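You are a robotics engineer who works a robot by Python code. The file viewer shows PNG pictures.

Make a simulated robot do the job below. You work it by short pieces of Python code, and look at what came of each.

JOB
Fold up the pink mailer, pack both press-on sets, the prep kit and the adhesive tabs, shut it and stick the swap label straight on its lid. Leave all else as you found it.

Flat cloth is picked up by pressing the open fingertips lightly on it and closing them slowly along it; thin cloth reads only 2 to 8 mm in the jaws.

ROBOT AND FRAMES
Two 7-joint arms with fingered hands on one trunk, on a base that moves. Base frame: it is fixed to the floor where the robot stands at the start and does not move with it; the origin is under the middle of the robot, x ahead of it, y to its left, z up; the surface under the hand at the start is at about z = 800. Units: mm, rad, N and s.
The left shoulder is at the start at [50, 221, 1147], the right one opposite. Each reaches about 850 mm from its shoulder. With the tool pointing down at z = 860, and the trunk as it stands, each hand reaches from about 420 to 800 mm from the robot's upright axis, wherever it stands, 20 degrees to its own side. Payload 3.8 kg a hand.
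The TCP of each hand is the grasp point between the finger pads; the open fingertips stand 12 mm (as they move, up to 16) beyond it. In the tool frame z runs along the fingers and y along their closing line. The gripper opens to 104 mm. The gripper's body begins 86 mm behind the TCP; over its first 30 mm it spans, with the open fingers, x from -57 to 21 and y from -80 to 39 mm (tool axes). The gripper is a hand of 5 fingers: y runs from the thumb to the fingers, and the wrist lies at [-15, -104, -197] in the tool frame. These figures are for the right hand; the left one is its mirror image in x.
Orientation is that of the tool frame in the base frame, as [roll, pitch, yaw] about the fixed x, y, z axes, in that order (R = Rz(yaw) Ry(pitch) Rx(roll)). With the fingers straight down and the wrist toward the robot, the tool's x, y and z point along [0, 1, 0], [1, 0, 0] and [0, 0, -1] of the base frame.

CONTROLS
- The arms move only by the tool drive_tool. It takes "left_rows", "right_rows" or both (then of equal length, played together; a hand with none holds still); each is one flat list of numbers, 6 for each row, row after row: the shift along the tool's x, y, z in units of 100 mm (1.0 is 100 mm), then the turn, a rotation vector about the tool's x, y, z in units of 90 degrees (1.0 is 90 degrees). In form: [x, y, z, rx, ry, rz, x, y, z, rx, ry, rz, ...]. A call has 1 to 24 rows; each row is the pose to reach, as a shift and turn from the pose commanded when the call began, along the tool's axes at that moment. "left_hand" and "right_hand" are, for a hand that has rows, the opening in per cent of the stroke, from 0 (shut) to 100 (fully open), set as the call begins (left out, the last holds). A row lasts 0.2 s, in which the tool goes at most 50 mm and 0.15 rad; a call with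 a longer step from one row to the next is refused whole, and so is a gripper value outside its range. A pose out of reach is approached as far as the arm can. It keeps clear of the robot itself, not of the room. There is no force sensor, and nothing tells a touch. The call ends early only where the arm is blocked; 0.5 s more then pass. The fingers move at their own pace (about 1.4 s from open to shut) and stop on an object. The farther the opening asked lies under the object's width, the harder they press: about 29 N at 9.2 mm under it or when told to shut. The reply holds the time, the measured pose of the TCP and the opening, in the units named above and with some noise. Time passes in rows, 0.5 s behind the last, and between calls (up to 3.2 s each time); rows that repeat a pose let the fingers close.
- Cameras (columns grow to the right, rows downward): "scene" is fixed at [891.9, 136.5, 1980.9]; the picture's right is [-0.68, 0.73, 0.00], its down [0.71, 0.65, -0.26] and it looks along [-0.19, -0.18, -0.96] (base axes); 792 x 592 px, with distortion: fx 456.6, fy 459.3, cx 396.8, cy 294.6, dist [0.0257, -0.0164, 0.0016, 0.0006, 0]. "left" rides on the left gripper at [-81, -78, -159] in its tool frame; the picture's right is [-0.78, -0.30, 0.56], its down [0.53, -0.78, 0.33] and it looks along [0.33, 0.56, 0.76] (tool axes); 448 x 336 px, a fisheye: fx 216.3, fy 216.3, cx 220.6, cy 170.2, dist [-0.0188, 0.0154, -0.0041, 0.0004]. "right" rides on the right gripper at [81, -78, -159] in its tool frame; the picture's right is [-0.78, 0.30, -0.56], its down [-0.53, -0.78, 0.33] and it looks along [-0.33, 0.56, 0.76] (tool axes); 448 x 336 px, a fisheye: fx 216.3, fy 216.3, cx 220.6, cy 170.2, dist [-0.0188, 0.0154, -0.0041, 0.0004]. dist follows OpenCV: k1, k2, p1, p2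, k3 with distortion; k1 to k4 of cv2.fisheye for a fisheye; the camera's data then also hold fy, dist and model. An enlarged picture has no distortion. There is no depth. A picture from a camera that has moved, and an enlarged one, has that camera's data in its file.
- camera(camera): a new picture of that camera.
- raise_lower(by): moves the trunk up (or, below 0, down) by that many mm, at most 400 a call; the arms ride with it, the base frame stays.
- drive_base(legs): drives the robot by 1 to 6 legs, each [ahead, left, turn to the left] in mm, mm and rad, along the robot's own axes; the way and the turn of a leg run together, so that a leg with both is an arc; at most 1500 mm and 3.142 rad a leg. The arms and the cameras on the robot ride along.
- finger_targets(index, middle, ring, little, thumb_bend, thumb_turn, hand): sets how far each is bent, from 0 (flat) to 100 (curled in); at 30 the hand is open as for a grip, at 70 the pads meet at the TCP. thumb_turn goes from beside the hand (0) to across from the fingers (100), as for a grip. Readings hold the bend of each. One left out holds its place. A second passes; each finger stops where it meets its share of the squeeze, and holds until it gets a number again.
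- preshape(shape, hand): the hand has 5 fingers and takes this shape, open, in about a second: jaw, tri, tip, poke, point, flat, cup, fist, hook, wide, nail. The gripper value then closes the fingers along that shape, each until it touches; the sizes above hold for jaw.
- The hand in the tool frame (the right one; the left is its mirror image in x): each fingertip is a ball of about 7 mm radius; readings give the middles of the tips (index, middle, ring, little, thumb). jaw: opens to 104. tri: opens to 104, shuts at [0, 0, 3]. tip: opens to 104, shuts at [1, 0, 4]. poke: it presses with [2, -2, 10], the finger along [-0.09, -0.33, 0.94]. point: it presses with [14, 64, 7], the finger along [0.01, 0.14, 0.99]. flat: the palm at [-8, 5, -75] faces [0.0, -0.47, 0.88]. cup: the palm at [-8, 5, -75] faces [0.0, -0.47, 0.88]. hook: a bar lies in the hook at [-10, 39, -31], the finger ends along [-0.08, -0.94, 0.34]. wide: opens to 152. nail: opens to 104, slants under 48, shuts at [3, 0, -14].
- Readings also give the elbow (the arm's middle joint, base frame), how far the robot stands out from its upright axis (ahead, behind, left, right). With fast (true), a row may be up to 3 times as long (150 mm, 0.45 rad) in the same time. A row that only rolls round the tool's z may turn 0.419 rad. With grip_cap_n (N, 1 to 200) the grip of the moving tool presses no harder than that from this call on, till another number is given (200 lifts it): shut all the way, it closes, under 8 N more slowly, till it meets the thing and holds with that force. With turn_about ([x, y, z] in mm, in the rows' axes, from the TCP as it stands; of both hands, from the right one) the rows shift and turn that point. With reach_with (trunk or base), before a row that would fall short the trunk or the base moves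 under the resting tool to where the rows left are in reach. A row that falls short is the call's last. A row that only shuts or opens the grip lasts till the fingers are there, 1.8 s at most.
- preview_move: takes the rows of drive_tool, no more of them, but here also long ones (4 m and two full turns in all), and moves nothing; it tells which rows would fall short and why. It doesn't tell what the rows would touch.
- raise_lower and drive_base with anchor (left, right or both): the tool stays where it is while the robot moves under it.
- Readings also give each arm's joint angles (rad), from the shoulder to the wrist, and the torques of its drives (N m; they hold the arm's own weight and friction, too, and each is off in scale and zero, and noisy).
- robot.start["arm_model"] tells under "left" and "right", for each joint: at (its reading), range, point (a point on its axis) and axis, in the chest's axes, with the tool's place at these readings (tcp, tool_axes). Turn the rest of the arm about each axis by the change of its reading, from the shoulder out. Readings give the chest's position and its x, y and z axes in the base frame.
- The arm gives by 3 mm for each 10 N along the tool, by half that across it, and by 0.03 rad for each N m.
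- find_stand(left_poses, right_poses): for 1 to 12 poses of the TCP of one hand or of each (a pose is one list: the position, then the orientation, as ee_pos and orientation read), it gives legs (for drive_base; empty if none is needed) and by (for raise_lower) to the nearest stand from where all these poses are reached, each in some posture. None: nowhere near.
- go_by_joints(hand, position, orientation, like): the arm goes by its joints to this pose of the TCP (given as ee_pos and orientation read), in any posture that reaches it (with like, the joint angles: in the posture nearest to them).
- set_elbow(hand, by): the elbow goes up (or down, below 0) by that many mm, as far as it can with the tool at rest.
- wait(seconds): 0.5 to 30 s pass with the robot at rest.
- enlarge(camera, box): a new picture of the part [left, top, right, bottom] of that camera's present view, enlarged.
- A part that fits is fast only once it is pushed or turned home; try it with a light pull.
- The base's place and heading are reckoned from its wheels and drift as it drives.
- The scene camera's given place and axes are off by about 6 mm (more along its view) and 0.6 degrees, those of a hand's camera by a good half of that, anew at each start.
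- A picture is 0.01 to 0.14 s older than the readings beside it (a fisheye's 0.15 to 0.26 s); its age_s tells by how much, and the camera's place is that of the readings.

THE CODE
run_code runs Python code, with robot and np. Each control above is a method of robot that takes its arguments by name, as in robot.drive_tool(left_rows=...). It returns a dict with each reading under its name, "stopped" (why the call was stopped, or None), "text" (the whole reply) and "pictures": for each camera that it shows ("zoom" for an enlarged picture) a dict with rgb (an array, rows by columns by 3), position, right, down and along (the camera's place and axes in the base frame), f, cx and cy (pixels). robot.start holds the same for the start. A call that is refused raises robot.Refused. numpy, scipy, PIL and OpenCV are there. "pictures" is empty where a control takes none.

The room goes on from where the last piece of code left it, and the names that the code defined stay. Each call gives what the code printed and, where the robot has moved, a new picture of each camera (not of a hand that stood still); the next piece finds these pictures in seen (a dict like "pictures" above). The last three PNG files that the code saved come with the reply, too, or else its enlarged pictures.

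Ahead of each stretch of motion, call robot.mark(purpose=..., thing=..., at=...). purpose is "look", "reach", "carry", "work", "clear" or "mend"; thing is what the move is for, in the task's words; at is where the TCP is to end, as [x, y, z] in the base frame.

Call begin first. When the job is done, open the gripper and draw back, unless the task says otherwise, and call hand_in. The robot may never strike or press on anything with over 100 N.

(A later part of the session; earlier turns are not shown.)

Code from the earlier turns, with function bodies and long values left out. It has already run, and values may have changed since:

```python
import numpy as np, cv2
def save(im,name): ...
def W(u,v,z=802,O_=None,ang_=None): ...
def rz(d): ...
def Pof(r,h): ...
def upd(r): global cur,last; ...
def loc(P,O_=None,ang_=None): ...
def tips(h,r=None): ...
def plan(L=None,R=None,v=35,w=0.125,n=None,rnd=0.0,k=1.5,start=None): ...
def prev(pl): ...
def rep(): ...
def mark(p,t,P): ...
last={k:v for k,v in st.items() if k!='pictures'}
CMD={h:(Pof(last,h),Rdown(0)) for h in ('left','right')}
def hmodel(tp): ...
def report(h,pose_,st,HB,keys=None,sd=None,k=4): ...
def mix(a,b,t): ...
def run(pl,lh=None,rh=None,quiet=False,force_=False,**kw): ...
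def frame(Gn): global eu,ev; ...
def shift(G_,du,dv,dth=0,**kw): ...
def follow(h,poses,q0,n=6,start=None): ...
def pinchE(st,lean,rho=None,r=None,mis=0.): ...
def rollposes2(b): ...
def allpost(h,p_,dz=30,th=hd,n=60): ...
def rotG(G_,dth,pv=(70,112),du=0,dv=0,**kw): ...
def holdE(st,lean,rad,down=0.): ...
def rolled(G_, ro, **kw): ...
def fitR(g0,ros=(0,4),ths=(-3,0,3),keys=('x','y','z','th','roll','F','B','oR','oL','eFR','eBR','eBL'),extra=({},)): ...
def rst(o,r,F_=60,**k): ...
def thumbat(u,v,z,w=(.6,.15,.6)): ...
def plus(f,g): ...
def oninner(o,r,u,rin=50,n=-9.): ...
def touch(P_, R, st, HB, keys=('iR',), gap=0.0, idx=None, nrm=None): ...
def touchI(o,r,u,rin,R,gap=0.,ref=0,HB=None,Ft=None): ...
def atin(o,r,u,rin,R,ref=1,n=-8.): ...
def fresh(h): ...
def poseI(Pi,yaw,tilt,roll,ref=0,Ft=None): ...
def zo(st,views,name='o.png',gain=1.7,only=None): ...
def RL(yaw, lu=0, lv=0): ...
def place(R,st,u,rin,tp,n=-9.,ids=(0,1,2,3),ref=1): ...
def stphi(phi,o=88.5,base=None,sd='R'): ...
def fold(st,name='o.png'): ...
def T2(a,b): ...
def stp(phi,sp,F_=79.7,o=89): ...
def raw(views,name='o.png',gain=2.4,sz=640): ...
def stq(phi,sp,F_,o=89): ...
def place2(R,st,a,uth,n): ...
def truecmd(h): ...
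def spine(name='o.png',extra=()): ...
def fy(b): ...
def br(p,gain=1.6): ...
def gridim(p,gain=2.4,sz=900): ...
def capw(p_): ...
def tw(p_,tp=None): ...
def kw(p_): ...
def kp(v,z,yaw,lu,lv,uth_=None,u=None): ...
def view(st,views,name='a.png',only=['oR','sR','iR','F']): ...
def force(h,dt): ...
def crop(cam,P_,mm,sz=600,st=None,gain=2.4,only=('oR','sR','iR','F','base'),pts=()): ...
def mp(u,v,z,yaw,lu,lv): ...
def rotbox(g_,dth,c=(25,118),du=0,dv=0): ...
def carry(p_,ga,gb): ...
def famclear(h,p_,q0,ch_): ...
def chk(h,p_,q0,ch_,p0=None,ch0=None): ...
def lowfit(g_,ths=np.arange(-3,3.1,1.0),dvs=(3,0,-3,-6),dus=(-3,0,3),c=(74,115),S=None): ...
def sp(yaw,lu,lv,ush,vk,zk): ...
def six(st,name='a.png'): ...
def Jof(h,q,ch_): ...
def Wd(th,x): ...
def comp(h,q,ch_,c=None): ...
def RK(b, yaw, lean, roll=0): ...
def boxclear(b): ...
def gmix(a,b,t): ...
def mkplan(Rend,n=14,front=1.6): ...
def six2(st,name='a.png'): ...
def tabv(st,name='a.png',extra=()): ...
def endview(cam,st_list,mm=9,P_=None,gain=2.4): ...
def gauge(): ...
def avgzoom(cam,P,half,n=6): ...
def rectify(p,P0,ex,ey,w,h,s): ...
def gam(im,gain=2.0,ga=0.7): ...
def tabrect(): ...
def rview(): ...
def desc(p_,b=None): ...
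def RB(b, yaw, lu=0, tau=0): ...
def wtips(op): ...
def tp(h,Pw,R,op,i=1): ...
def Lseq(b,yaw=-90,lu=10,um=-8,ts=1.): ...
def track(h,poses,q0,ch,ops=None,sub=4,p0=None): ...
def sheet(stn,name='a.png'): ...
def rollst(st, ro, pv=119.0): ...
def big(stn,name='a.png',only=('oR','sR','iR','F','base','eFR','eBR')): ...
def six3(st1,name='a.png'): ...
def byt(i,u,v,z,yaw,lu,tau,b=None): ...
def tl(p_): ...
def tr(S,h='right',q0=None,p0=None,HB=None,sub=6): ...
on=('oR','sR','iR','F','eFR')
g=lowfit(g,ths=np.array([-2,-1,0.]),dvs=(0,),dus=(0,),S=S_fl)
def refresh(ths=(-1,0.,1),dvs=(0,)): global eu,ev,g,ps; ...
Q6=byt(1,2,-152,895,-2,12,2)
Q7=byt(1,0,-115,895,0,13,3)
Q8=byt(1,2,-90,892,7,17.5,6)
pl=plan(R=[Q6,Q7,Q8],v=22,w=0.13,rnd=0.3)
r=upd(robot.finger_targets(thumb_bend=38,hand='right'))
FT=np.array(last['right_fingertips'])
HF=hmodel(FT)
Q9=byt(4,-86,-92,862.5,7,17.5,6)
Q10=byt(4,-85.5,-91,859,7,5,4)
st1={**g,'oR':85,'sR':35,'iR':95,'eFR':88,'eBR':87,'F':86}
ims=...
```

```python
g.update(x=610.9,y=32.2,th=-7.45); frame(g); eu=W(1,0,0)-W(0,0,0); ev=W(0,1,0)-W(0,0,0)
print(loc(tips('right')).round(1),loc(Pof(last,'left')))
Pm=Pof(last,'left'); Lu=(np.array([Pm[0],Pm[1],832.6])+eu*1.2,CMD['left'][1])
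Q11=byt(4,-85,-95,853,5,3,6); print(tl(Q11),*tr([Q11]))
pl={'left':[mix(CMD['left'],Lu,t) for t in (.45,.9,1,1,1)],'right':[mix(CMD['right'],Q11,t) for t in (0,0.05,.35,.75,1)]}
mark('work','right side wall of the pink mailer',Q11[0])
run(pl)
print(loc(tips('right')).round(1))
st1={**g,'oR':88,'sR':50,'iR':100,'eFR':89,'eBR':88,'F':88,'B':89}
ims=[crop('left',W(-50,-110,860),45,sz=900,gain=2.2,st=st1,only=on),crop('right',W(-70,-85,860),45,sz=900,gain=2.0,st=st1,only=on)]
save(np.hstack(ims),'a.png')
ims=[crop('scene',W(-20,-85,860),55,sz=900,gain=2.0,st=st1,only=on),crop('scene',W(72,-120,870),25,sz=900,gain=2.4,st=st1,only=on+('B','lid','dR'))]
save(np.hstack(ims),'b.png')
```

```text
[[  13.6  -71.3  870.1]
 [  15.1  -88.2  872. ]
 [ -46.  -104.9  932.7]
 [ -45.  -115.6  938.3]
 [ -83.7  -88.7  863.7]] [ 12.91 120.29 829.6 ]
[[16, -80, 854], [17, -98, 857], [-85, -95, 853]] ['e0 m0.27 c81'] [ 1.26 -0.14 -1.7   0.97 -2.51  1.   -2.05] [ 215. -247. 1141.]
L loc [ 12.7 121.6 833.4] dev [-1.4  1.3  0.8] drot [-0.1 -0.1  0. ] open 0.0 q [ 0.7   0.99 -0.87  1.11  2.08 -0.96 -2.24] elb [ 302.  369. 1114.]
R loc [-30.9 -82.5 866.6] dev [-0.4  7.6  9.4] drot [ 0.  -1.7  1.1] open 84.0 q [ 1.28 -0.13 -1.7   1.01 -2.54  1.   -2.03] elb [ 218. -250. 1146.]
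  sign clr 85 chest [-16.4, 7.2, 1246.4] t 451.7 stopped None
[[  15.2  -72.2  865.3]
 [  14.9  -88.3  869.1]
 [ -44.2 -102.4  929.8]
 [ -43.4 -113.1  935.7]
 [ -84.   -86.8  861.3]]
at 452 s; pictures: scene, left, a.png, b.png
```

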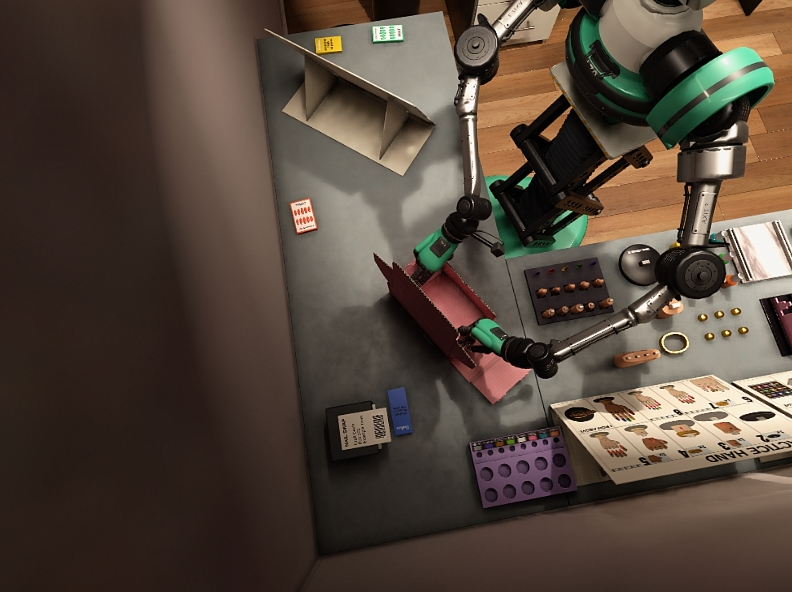

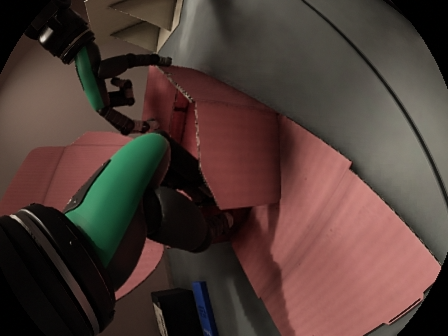

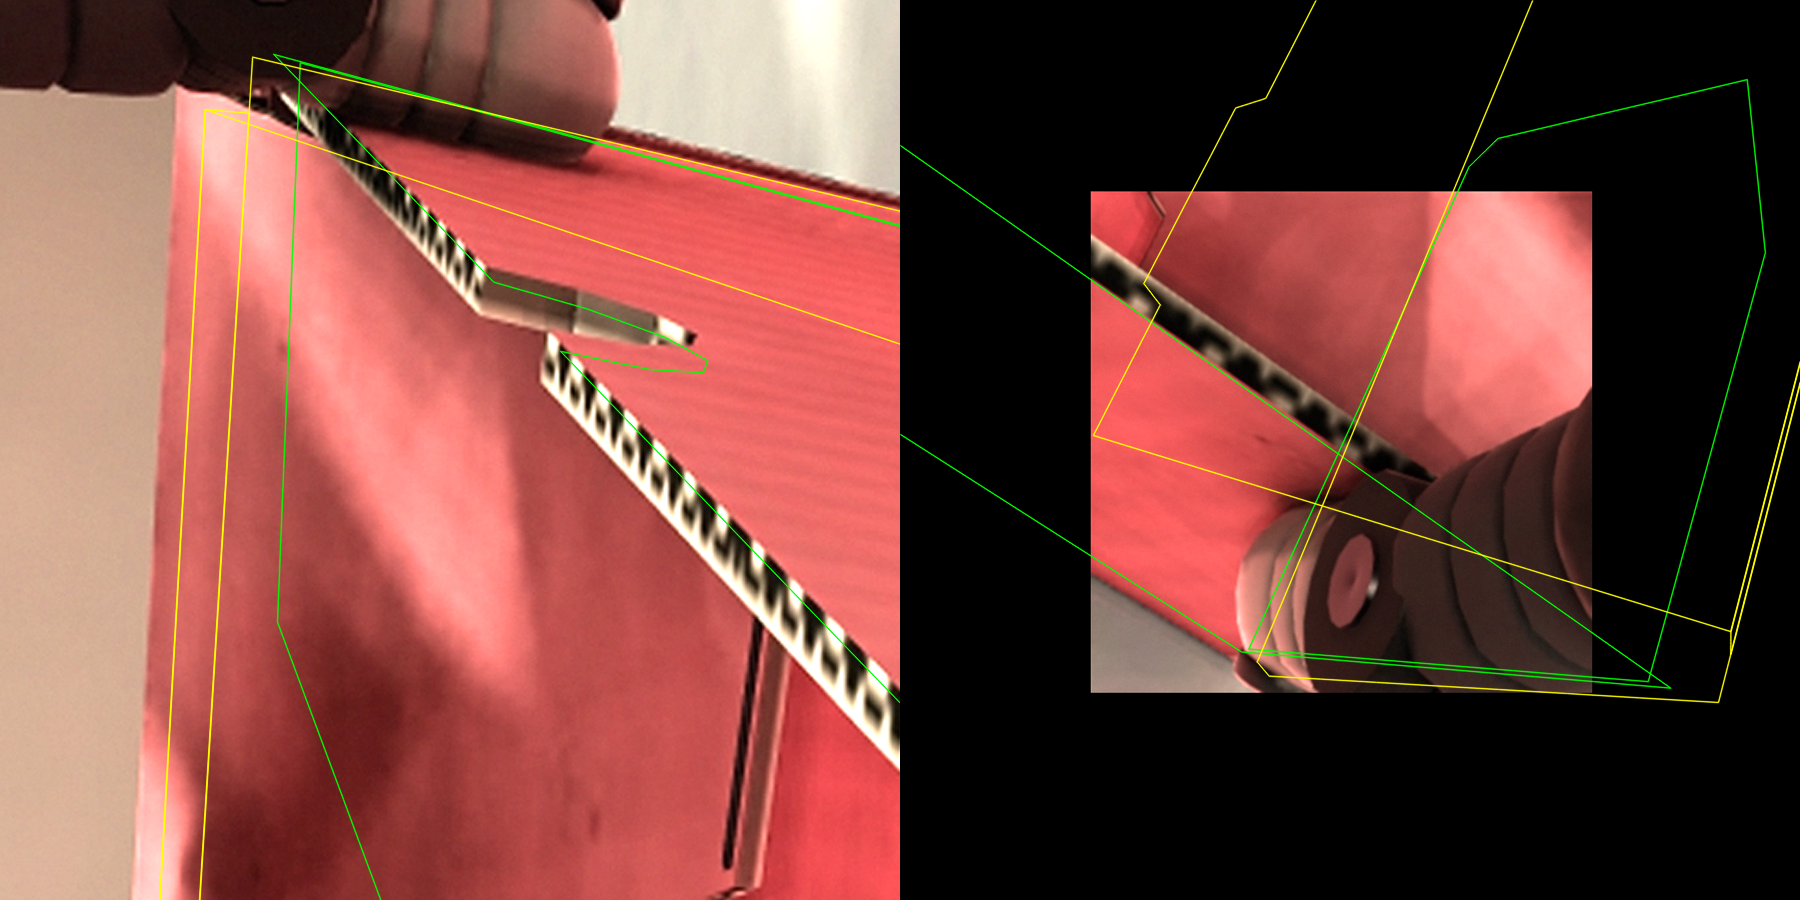

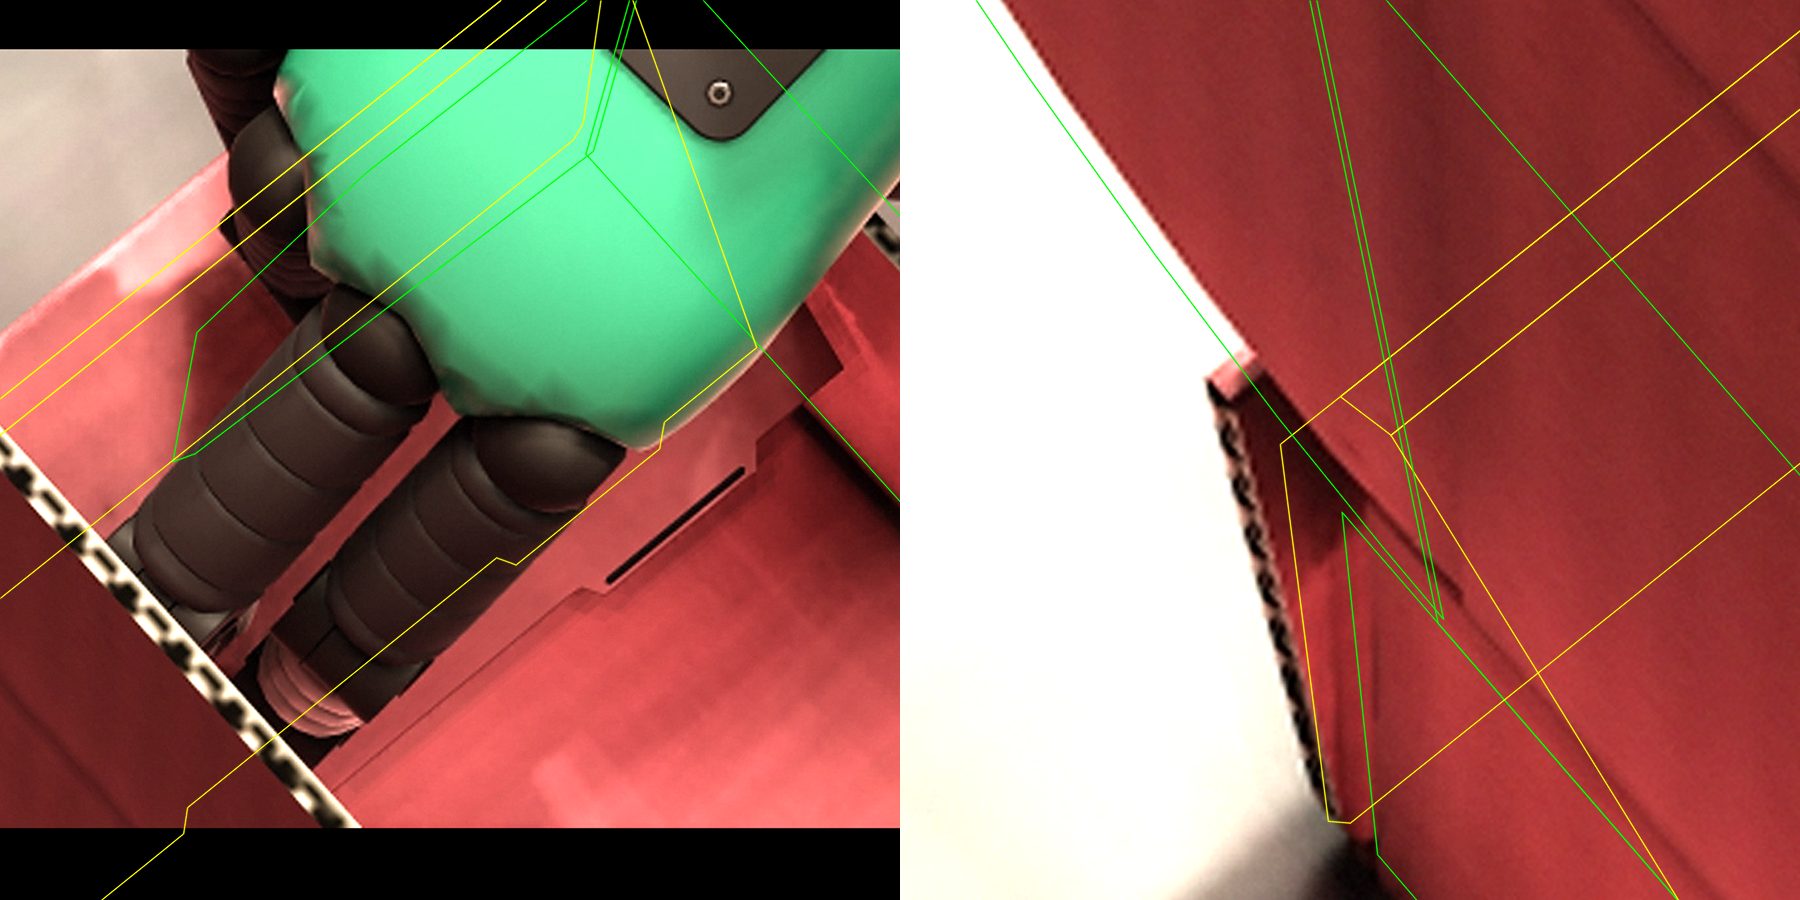

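```python
Mw=tips('right')[1].copy()
mark('mend','right side wall of the pink mailer',Pof(last,'right'))
r=upd(robot.finger_targets(thumb_bend=8,hand='right')); print(last['right_bend'],last['right_fingertips'])
FT=np.array(last['right_fingertips']); HF=hmodel(FT)
m=loc(Mw); print(m)
Q12=byt(1,m[0]-1.5,m[1]-1,m[2]-4,37,10,0); Qm=byt(1,m[0]-1.5,m[1]-2,m[2]-5,10,5,4)
print(tl(Q12),*tr([Qm,Q12]))
rows=[Qm]+[byt(1,m[0]-1.5,m[1]-1,m[2]-4,10+27*t,5+5*t,4-4*t) for t in (0.25,0.52,0.78,0.94,1)]
for p_ in rows: print(tl(p_),report('right',p_,{**st1,'oR':83,'sR':25,'iR':104,'F':80},HF,k=3))
prev({'right':rows})
```

```text
[40.0, 42.0, 100.0, 100.0, 16.0, 98.0] [[5.9, 46.7, 4.1], [-12.4, 43.6, 2.7], [-25.2, -10.7, -61.8], [-36.4, -10.6, -66.5], [-2.5, -72.4, -4.4]]
[ 14.93 -88.27 869.12]
[[5, -73, 862], [13, -89, 865], [-85, -151, 855]] ['e0 m0.32 c71', 'e0 m0.36 c36'] [ 1.32  0.09 -1.77  1.13 -2.23  0.53 -2.64] [ 203. -314. 1152.]
[[14, -72, 861], [13, -90, 864], [-103, -100, 862]] ['1:iR -6', '34:F 0', '33:F 1']
[[11, -71, 863], [13, -89, 865], [-101, -113, 861]] ['1:iR -4', '34:F -1', '33:F 0']
[[9, -71, 863], [13, -89, 865], [-97, -127, 859]] ['1:iR -4', '33:F -2', '34:F -1']
[[7, -72, 862], [13, -89, 865], [-91, -141, 857]] ['1:iR -4', '33:oR -2', '0:iR 3']
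[[6, -73, 862], [13, -89, 865], [-87, -148, 855]] ['1:iR -4', '33:oR 0', '0:iR 2']
[[5, -73, 862], [13, -89, 865], [-85, -151, 855]] ['1:iR -4', '33:oR 2', '0:iR 2']
PREVIEW every row is in reach
right fingertips at the last pose, as now bent (base frame): [[606.0, -41.0, 862.0], [613.0, -59.0, 865.0], [561.0, -94.0, 922.0], [566.0, -104.0, 929.0], [507.0, -106.0, 854.0]]
at 453 s; pictures: scene, right
```

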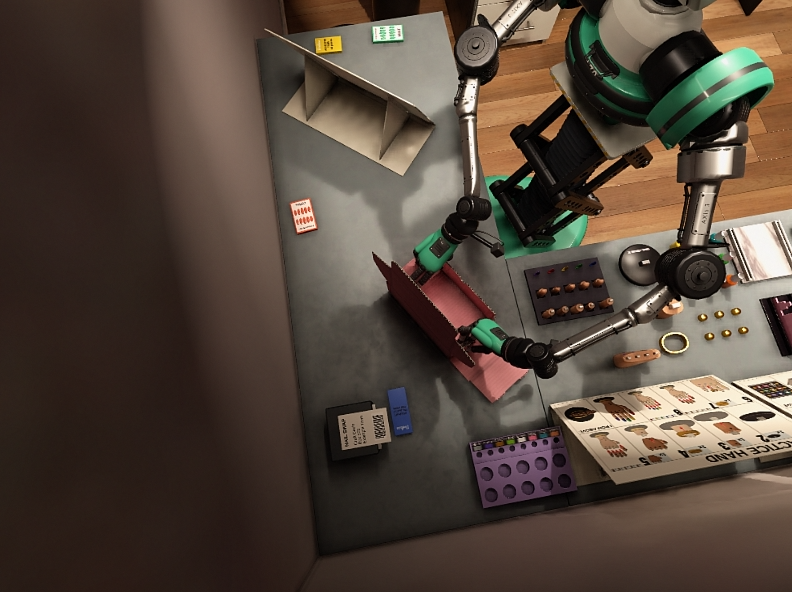

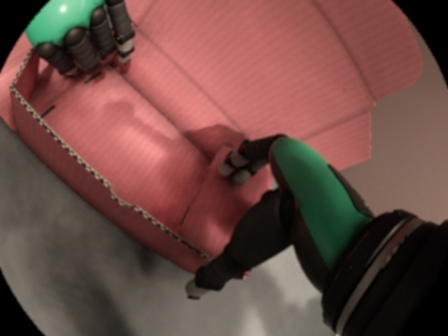

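```python
m=loc(tips('right')[1]); print(m); rep()
rows=[byt(1,m[0]-1.5,m[1]-1-dv,m[2]-4-dz,y,l,t) for y,l,t,dv,dz in ((9,2,4,2,2),(15,2,3,0,0),(22,2,2,0,0),(29,4,1,0,0),(34,8,0,0,0),(36,10,0,0,0))]
print(*tr(rows))
for p_ in rows: print(tl(p_),report('right',p_,{**st1,'oR':83,'sR':25,'iR':104,'F':82},HF,k=3))
r=prev({'right':rows}); assert 'every row is in reach' in r['text']
run({'right':rows})
refresh(); print(loc(tips('right')).round(1))
st1={**g,'oR':83,'sR':25,'iR':104,'eFR':89,'eBR':88,'F':85,'B':90}
ims=[crop('left',W(-50,-110,860),45,sz=900,gain=2.2,st=st1,only=on),crop('right',W(-70,-120,865),40,sz=900,gain=2.0,st=st1,only=on)]
save(np.hstack(ims),'a.png')
```

```text
[ 16.82 -90.97 868.77]
L loc [ 12.8 121.8 833.2] dev [-1.3  1.5  0.6] drot [-0.2 -0.  -0. ] open 0.0 q [ 0.7   0.99 -0.87  1.11  2.08 -0.96 -2.25] elb [ 302.  369. 1114.]
R loc [-27.9 -83.1 866.7] dev [2.6 6.9 9.5] drot [-0.3 -1.9  1.2] open 103.9 q [ 1.27 -0.13 -1.7   1.   -2.54  0.99 -2.03] elb [ 217. -250. 1144.]
  sign clr 83 chest [-15.6, 5.7, 1246.5] t 453.0 stopped None
['e0 m0.30 c73', 'e0 m0.35 c62', 'e0 m0.39 c50', 'e0 m0.40 c40', 'e0 m0.34 c35', 'e0 m0.33 c34'] [ 1.26  0.1  -1.68  1.13 -2.28  0.57 -2.68] [ 198. -314. 1139.]
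[[16, -76, 860], [15, -94, 863], [-101, -102, 866]] ['1:iR -9', '0:iR -1', '34:F 0']
[[14, -74, 862], [15, -92, 865], [-100, -112, 869]] ['1:iR -6', '34:F 0', '0:iR 2']
[[11, -74, 863], [15, -92, 865], [-96, -126, 869]] ['1:iR -6', '34:F -0', '0:iR 2']
[[9, -74, 863], [15, -92, 865], [-91, -139, 865]] ['1:iR -6', '33:sR 1', '0:iR 2']
[[8, -75, 862], [15, -92, 865], [-86, -149, 858]] ['1:iR -6', '0:iR 1', '33:oR 1']
[[7, -75, 862], [15, -92, 865], [-84, -152, 854]] ['1:iR -6', '0:iR 1', '33:oR 3']
PREVIEW every row is in reach
right fingertips at the last pose, as now bent (base frame): [[608.0, -44.0, 862.0], [615.0, -61.0, 864.0], [562.0, -96.0, 922.0], [567.0, -106.0, 928.0], [508.0, -107.0, 854.0]]
L loc [ 13.6 120.4 833.2] dev [-0.5  0.1  0.6] drot [-0.   0.1 -0.1] open 0.0 q [ 0.7   0.99 -0.87  1.11  2.08 -0.97 -2.24] elb [ 302.  369. 1114.]
R loc [ -27.8 -106.4  862. ] dev [-0.8  1.2  2. ] drot [-0.1 -0.2  0.1] open 105.2 q [ 1.27  0.11 -1.7   1.14 -2.29  0.57 -2.65] elb [ 200. -318. 1140.]
  sign clr 33 chest [-14.2, 5.6, 1245.9] t 455.4 stopped None
[(30.0, 1.0, 0.0, 0.0), (20.0, 0.0, 0.0, 0.0), (0.0, -1.0, 0.0, 0.0)]
{'x': 604.55, 'y': 25.43, 'th': -8.23, 'oL': 0.61} n 57 rms 0.63
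[[  12.9  -66.4  864. ]
 [  24.2  -81.3  867.8]
 [ -25.5 -125.8  923.9]
 [ -19.7 -134.8  929.8]
 [ -78.7 -144.7  857.2]]
at 456 s; pictures: scene, right, a.png
```

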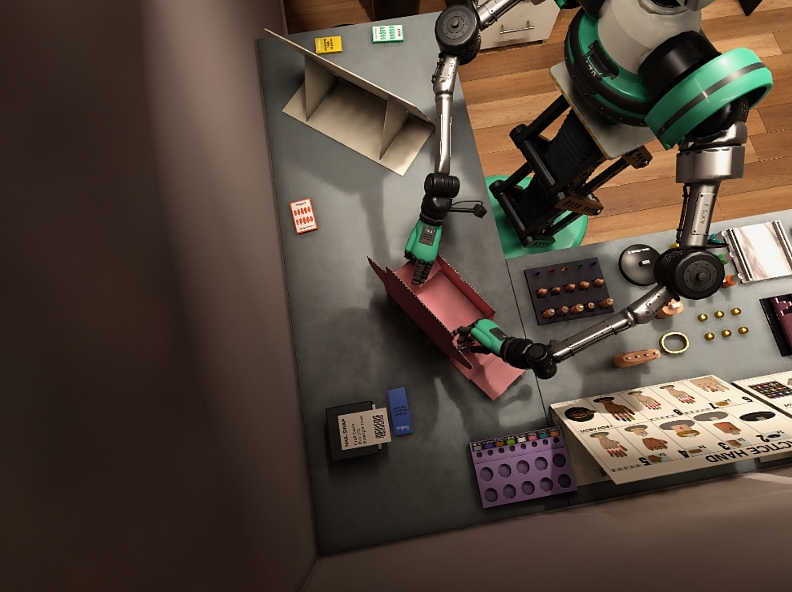

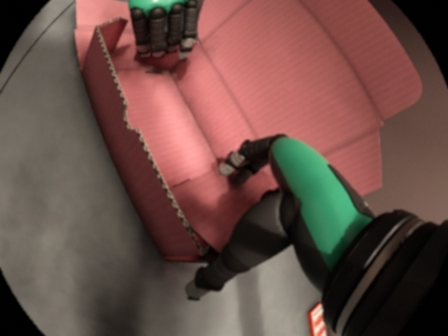

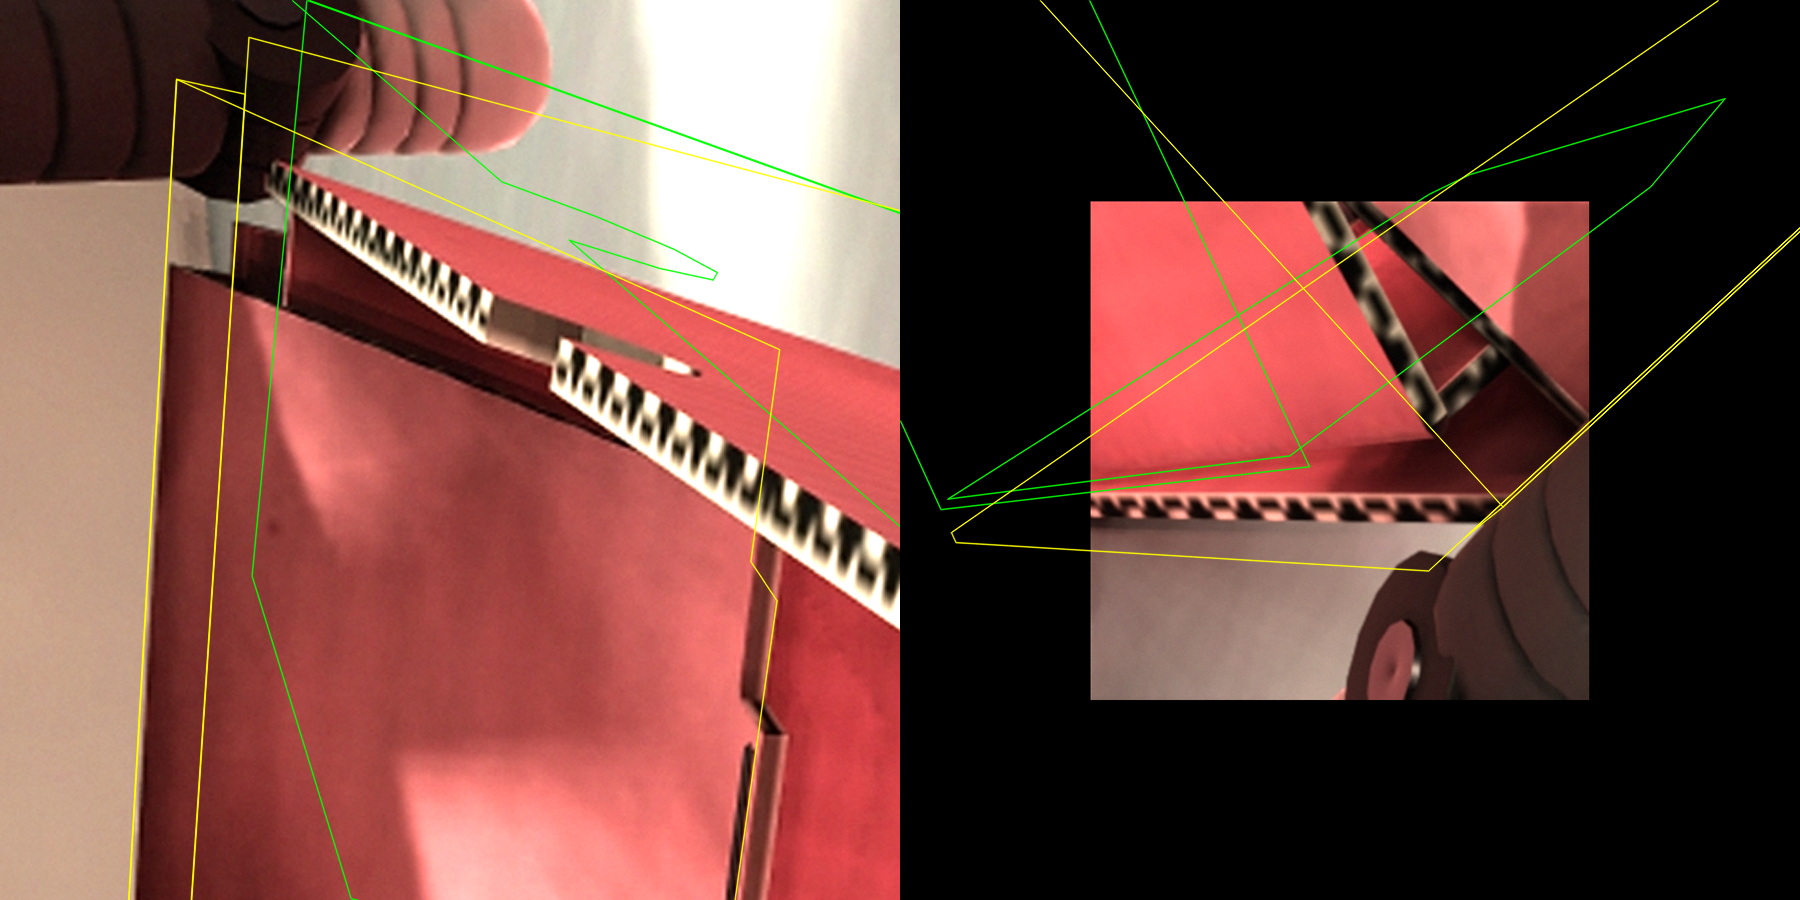

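```python
g.update(x=610.9,y=32.2,th=-7.45); frame(g)
refresh(ths=np.arange(2,8.1,1),dvs=(3,0,-3)); print(loc(tips('right')).round(1)); rep()
st1={**g,'oR':83,'sR':25,'iR':106,'eFR':89,'eBR':88,'F':82,'B':90}
ims=[crop('left',W(-50,-110,860),45,sz=900,gain=2.2,st=st1,only=on),crop('right',W(-70,-120,865),40,sz=900,gain=2.0,st=st1,only=on)]
save(np.hstack(ims),'a.png')
ims=[crop('scene',W(-20,-85,860),70,sz=900,gain=2.0,st=st1,only=on),crop('scene',W(72,-120,870),25,sz=900,gain=2.4,st=st1,only=on+('B','lid','dR'))]
save(np.hstack(ims),'b.png')
```

```text
[(58.0, 2.0, 0.0, -3.0), (51.0, 4.0, 0.0, -3.0), (48.0, 4.0, 0.0, 0.0), (48.0, 5.0, 0.0, 0.0)]
{'x': 610.06, 'y': 24.45, 'th': -5.39, 'oL': 8.08} n 63 rms 0.32
[[   4.   -66.5  864. ]
 [  14.5  -81.9  867.8]
 [ -37.3 -124.   923.9]
 [ -31.9 -133.2  929.8]
 [ -91.4 -140.2  857.2]]
L loc [ 18.  127.6 833.2] dev [-0.5  0.1  0.6] drot [-0.   0.1 -0.1] open 0.0 q [ 0.7   0.99 -0.87  1.11  2.08 -0.97 -2.24] elb [ 302.  369. 1114.]
R loc [-31.5 -97.5 862. ] dev [-0.7  1.2  2. ] drot [-0.1 -0.2  0.1] open 105.2 q [ 1.27  0.11 -1.7   1.14 -2.29  0.57 -2.65] elb [ 200. -318. 1140.]
  sign clr 33 chest [-14.2, 5.6, 1245.9] t 455.4 stopped None
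at 456 s; pictures: a.png, b.png
```

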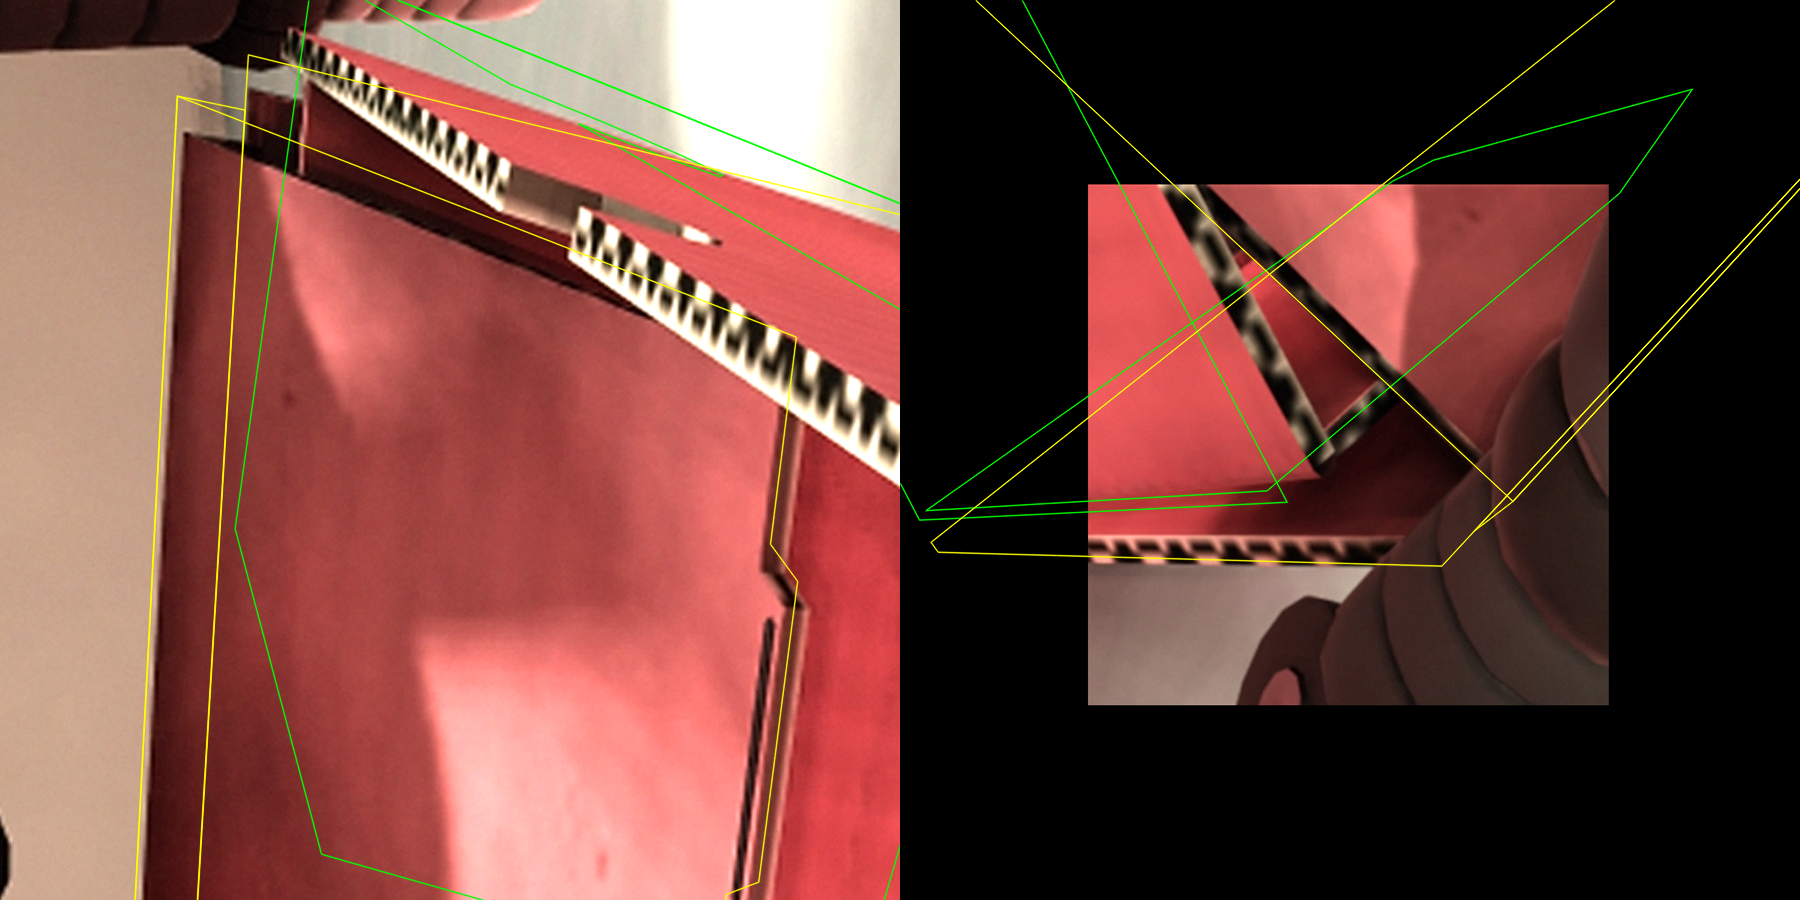

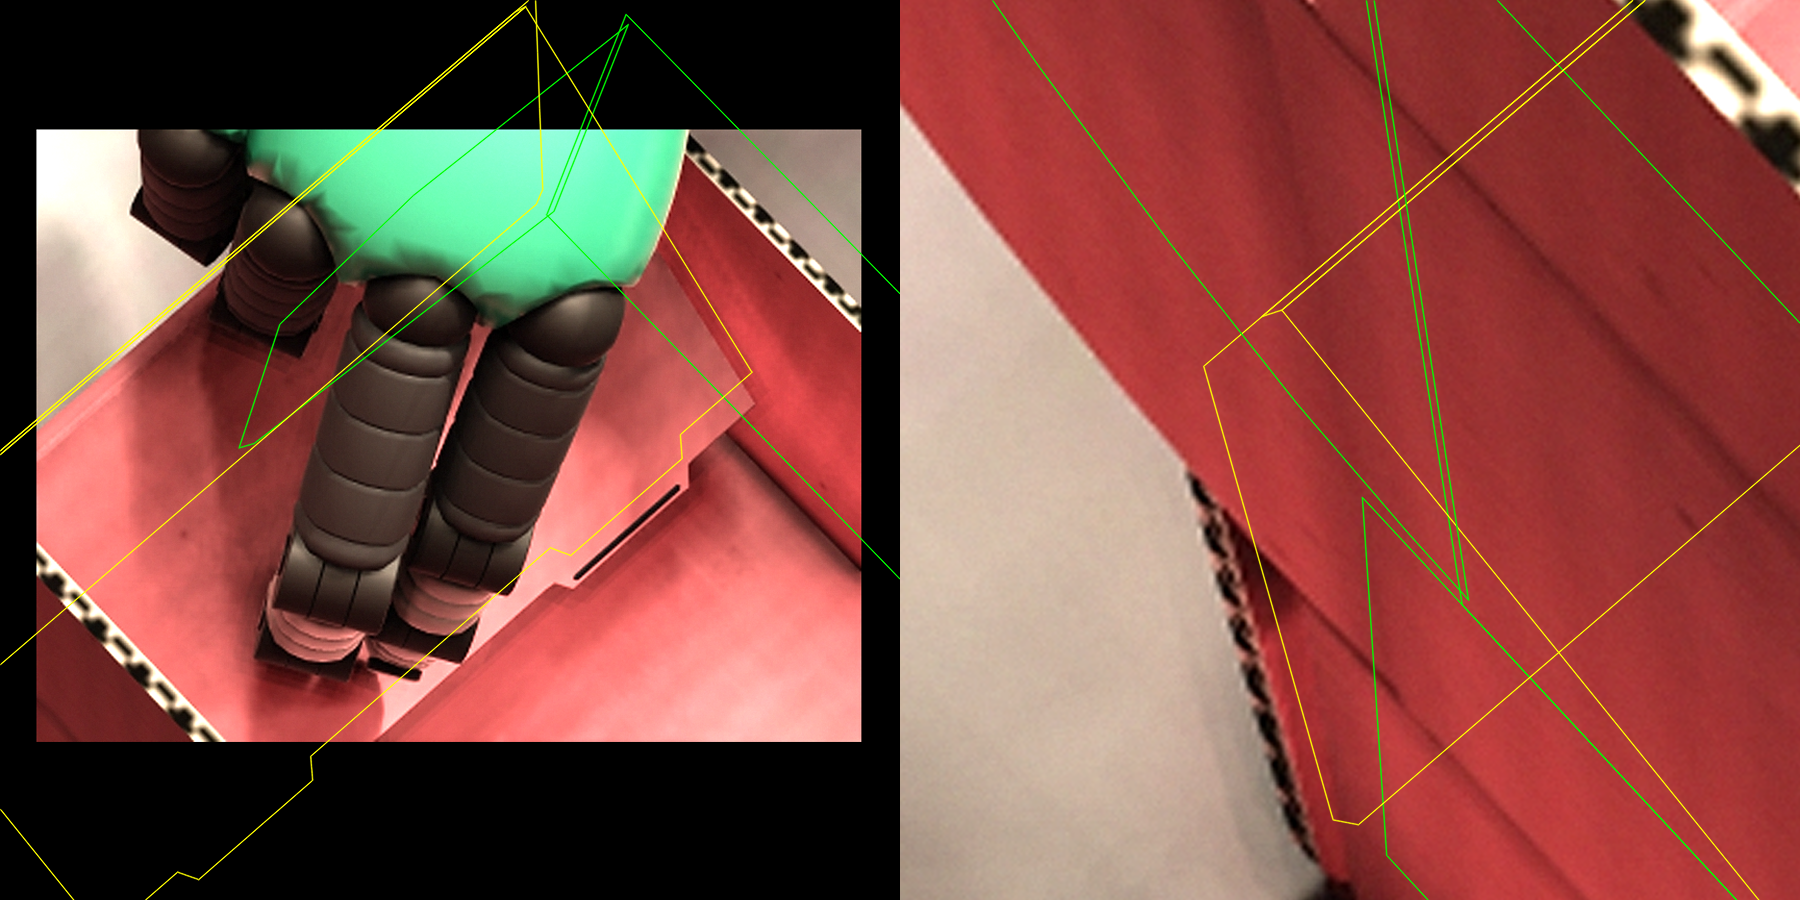

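```python
g=rotbox(g,0.8,c=(20,120),du=0,dv=1.3); frame(g); eu=W(1,0,0)-W(0,0,0); ev=W(0,1,0)-W(0,0,0)
mark('work','right side wall of the pink mailer',Pof(last,'right'))
r=upd(robot.finger_targets(thumb_turn=100,thumb_bend=22,hand='right')); print(last['right_bend'],last['right_fingertips'][4],loc(tips('right'))[[1,4]].round(1))
t=loc(tips('right'))[4]
if t[1]+(-76-t[0])*0.6<-134:
    r=upd(robot.finger_targets(thumb_bend=56,hand='right')); print(last['right_bend'],last['right_fingertips'][4],loc(tips('right'))[[1,4]].round(1))
rep()
st1={**g,'oR':88,'sR':45,'iR':88,'eFR':89,'eBR':88,'F':83,'B':89}
ims=[crop('left',W(-50,-110,860),45,sz=900,gain=2.2,st=st1,only=on),crop('right',W(-70,-120,865),40,sz=900,gain=2.0,st=st1,only=on)]
save(np.hstack(ims),'a.png')
ims=[crop('scene',W(-20,-85,860),70,sz=900,gain=2.0,st=st1,only=on),crop('scene',W(72,-120,860),30,sz=900,gain=2.4,st=st1,only=on+('B','lid','dR'))]
save(np.hstack(ims),'b.png')
```

```text
[41.0, 40.0, 100.0, 100.0, 34.0, 97.0] [1.5, -66.1, -0.8] [[   5.6  -79.9  862.9]
 [ -89.9 -133.4  852.8]]
L loc [ 18.  126.3 833.2] dev [-0.6  0.1  0.6] drot [-0.   0.1 -0.1] open 0.0 q [ 0.7   0.99 -0.87  1.11  2.08 -0.97 -2.24] elb [ 302.  369. 1114.]
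R loc [-34.6 -98.3 861.7] dev [-0.7  1.   1.7] drot [ 0.  -0.2  0.1] open 96.0 q [ 1.27  0.11 -1.7   1.14 -2.29  0.56 -2.65] elb [ 200. -318. 1140.]
  sign clr 33 chest [-14.2, 5.6, 1245.9] t 456.9 stopped None
at 457 s; pictures: scene, right, a.png, b.png
```

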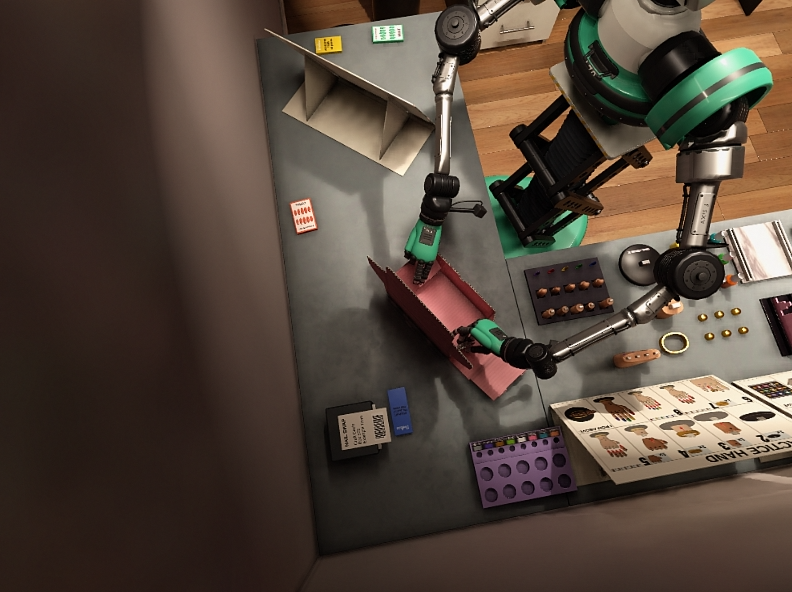

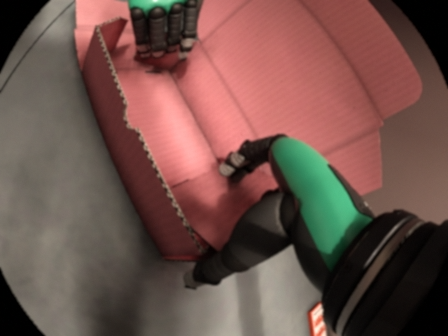

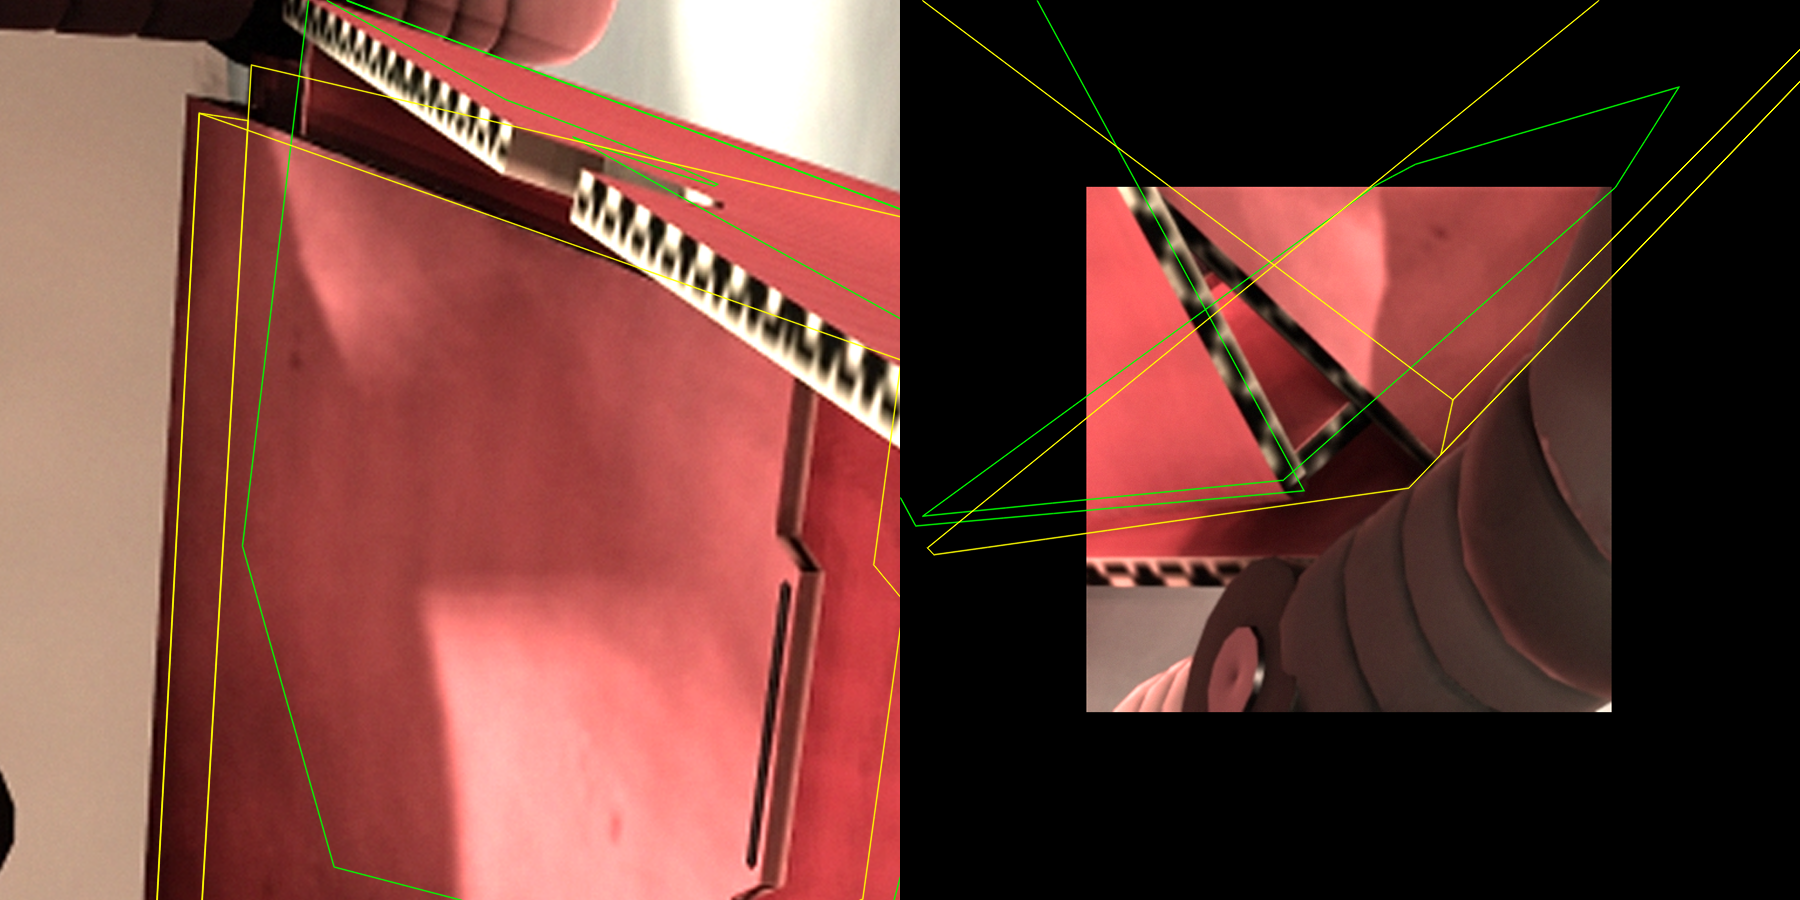

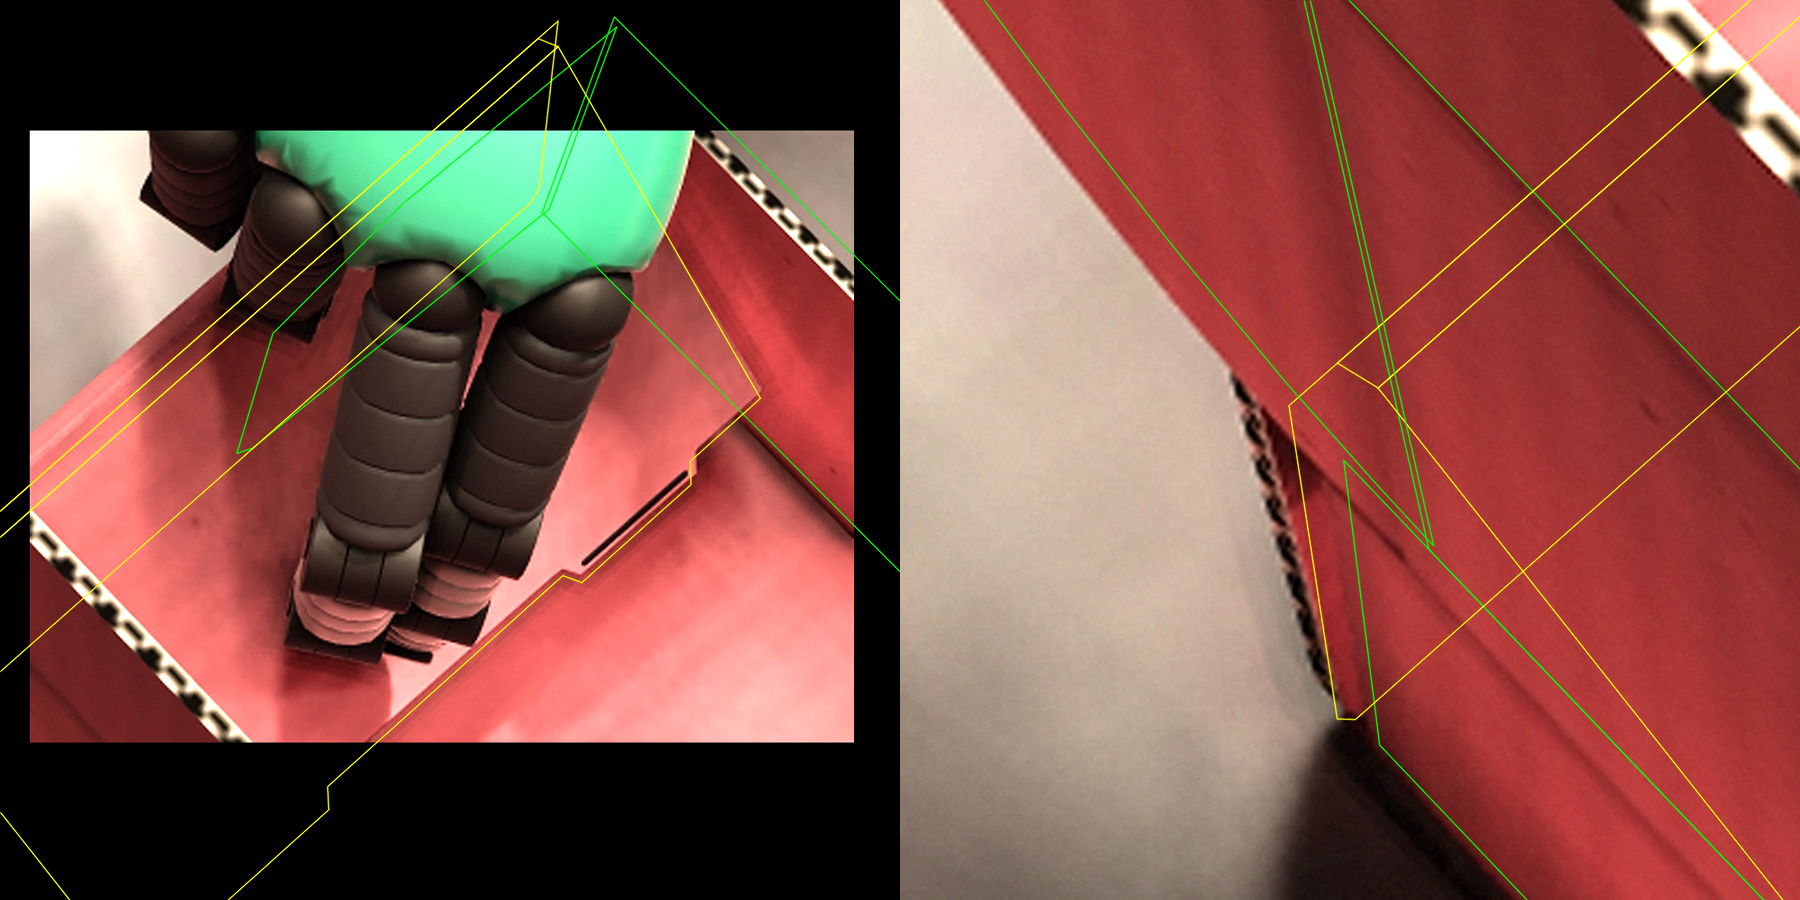

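```python
FT=np.array(last['right_fingertips']); HF=hmodel(FT)
c=CMD['right'][0]+CMD['right'][1]@FT[1]
rows=[(lambda R:(c-R@FT[1]+[0,0,-0.5],R))(rz(a)@CMD['right'][1]) for a in (3,8.5,11.5)]
print(*tr(rows),tl(rows[-1])); r=prev({'right':rows}); assert 'every row is in reach' in r['text']
run({'right':rows}); print(loc(tips('right'))[[1,4]].round(1))
t=loc(tips('right'))[4]
if t[1]+(-74-t[0])*0.95<-137:
    r=upd(robot.finger_targets(thumb_bend=54,hand='right')); print(last['right_bend'],last['right_fingertips'][4],loc(tips('right'))[[1,4]].round(1)); rep()
def look2(st1):
    ims=[crop('left',W(-50,-110,860),45,sz=900,gain=2.2,st=st1,only=on),crop('right',W(-70,-120,865),40,sz=900,gain=2.0,st=st1,only=on)]
    save(np.hstack(ims),'a.png')
    ims=[crop('scene',W(-20,-85,860),70,sz=900,gain=2.0,st=st1,only=on),crop('scene',W(72,-120,850),30,sz=900,gain=2.4,st=st1,only=on+('B','lid','dR'))]
    save(np.hstack(ims),'b.png')
look2(st1)
```

```text
['e0 m0.22 c32', 'e0 m0.00 c33', 'e54 m0.00 c58'] [ 1.65 -0.01 -2.34  1.05 -1.42  0.14 -3.  ] [ 224. -299. 1232.] [[-2, -71, 861], [6, -81, 861], [-77, -152, 851]]
PREVIEW every row is in reach
right fingertips at the last pose, as now bent (base frame): [[604.0, -46.0, 861.0], [612.0, -55.0, 860.0], [571.0, -105.0, 922.0], [577.0, -114.0, 928.0], [523.0, -121.0, 851.0]]
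Traceback (most recent call last):
  File "code425", line 5, in <module>
    run({'right':rows}); print(loc(tips('right'))[[1,4]].round(1))
    ~~~^^^^^^^^^^^^^^^^
  File "code106", line 10, in run
    if e*300>3: raise RuntimeError('IK fails for %s by %.0f at %s'%(h,e*300,loc(P).round()))
                ^^^^^^^^^^^^^^^^^^^^^^^^^^^^^^^^^^^^^^^^^^^^^^^^^^^^^^^^^^^^^^^^^^^^^^^^^^^^
RuntimeError: IK fails for right by 43 at [ -29. -107.  860.]
at 457 s; pictures: scene
```

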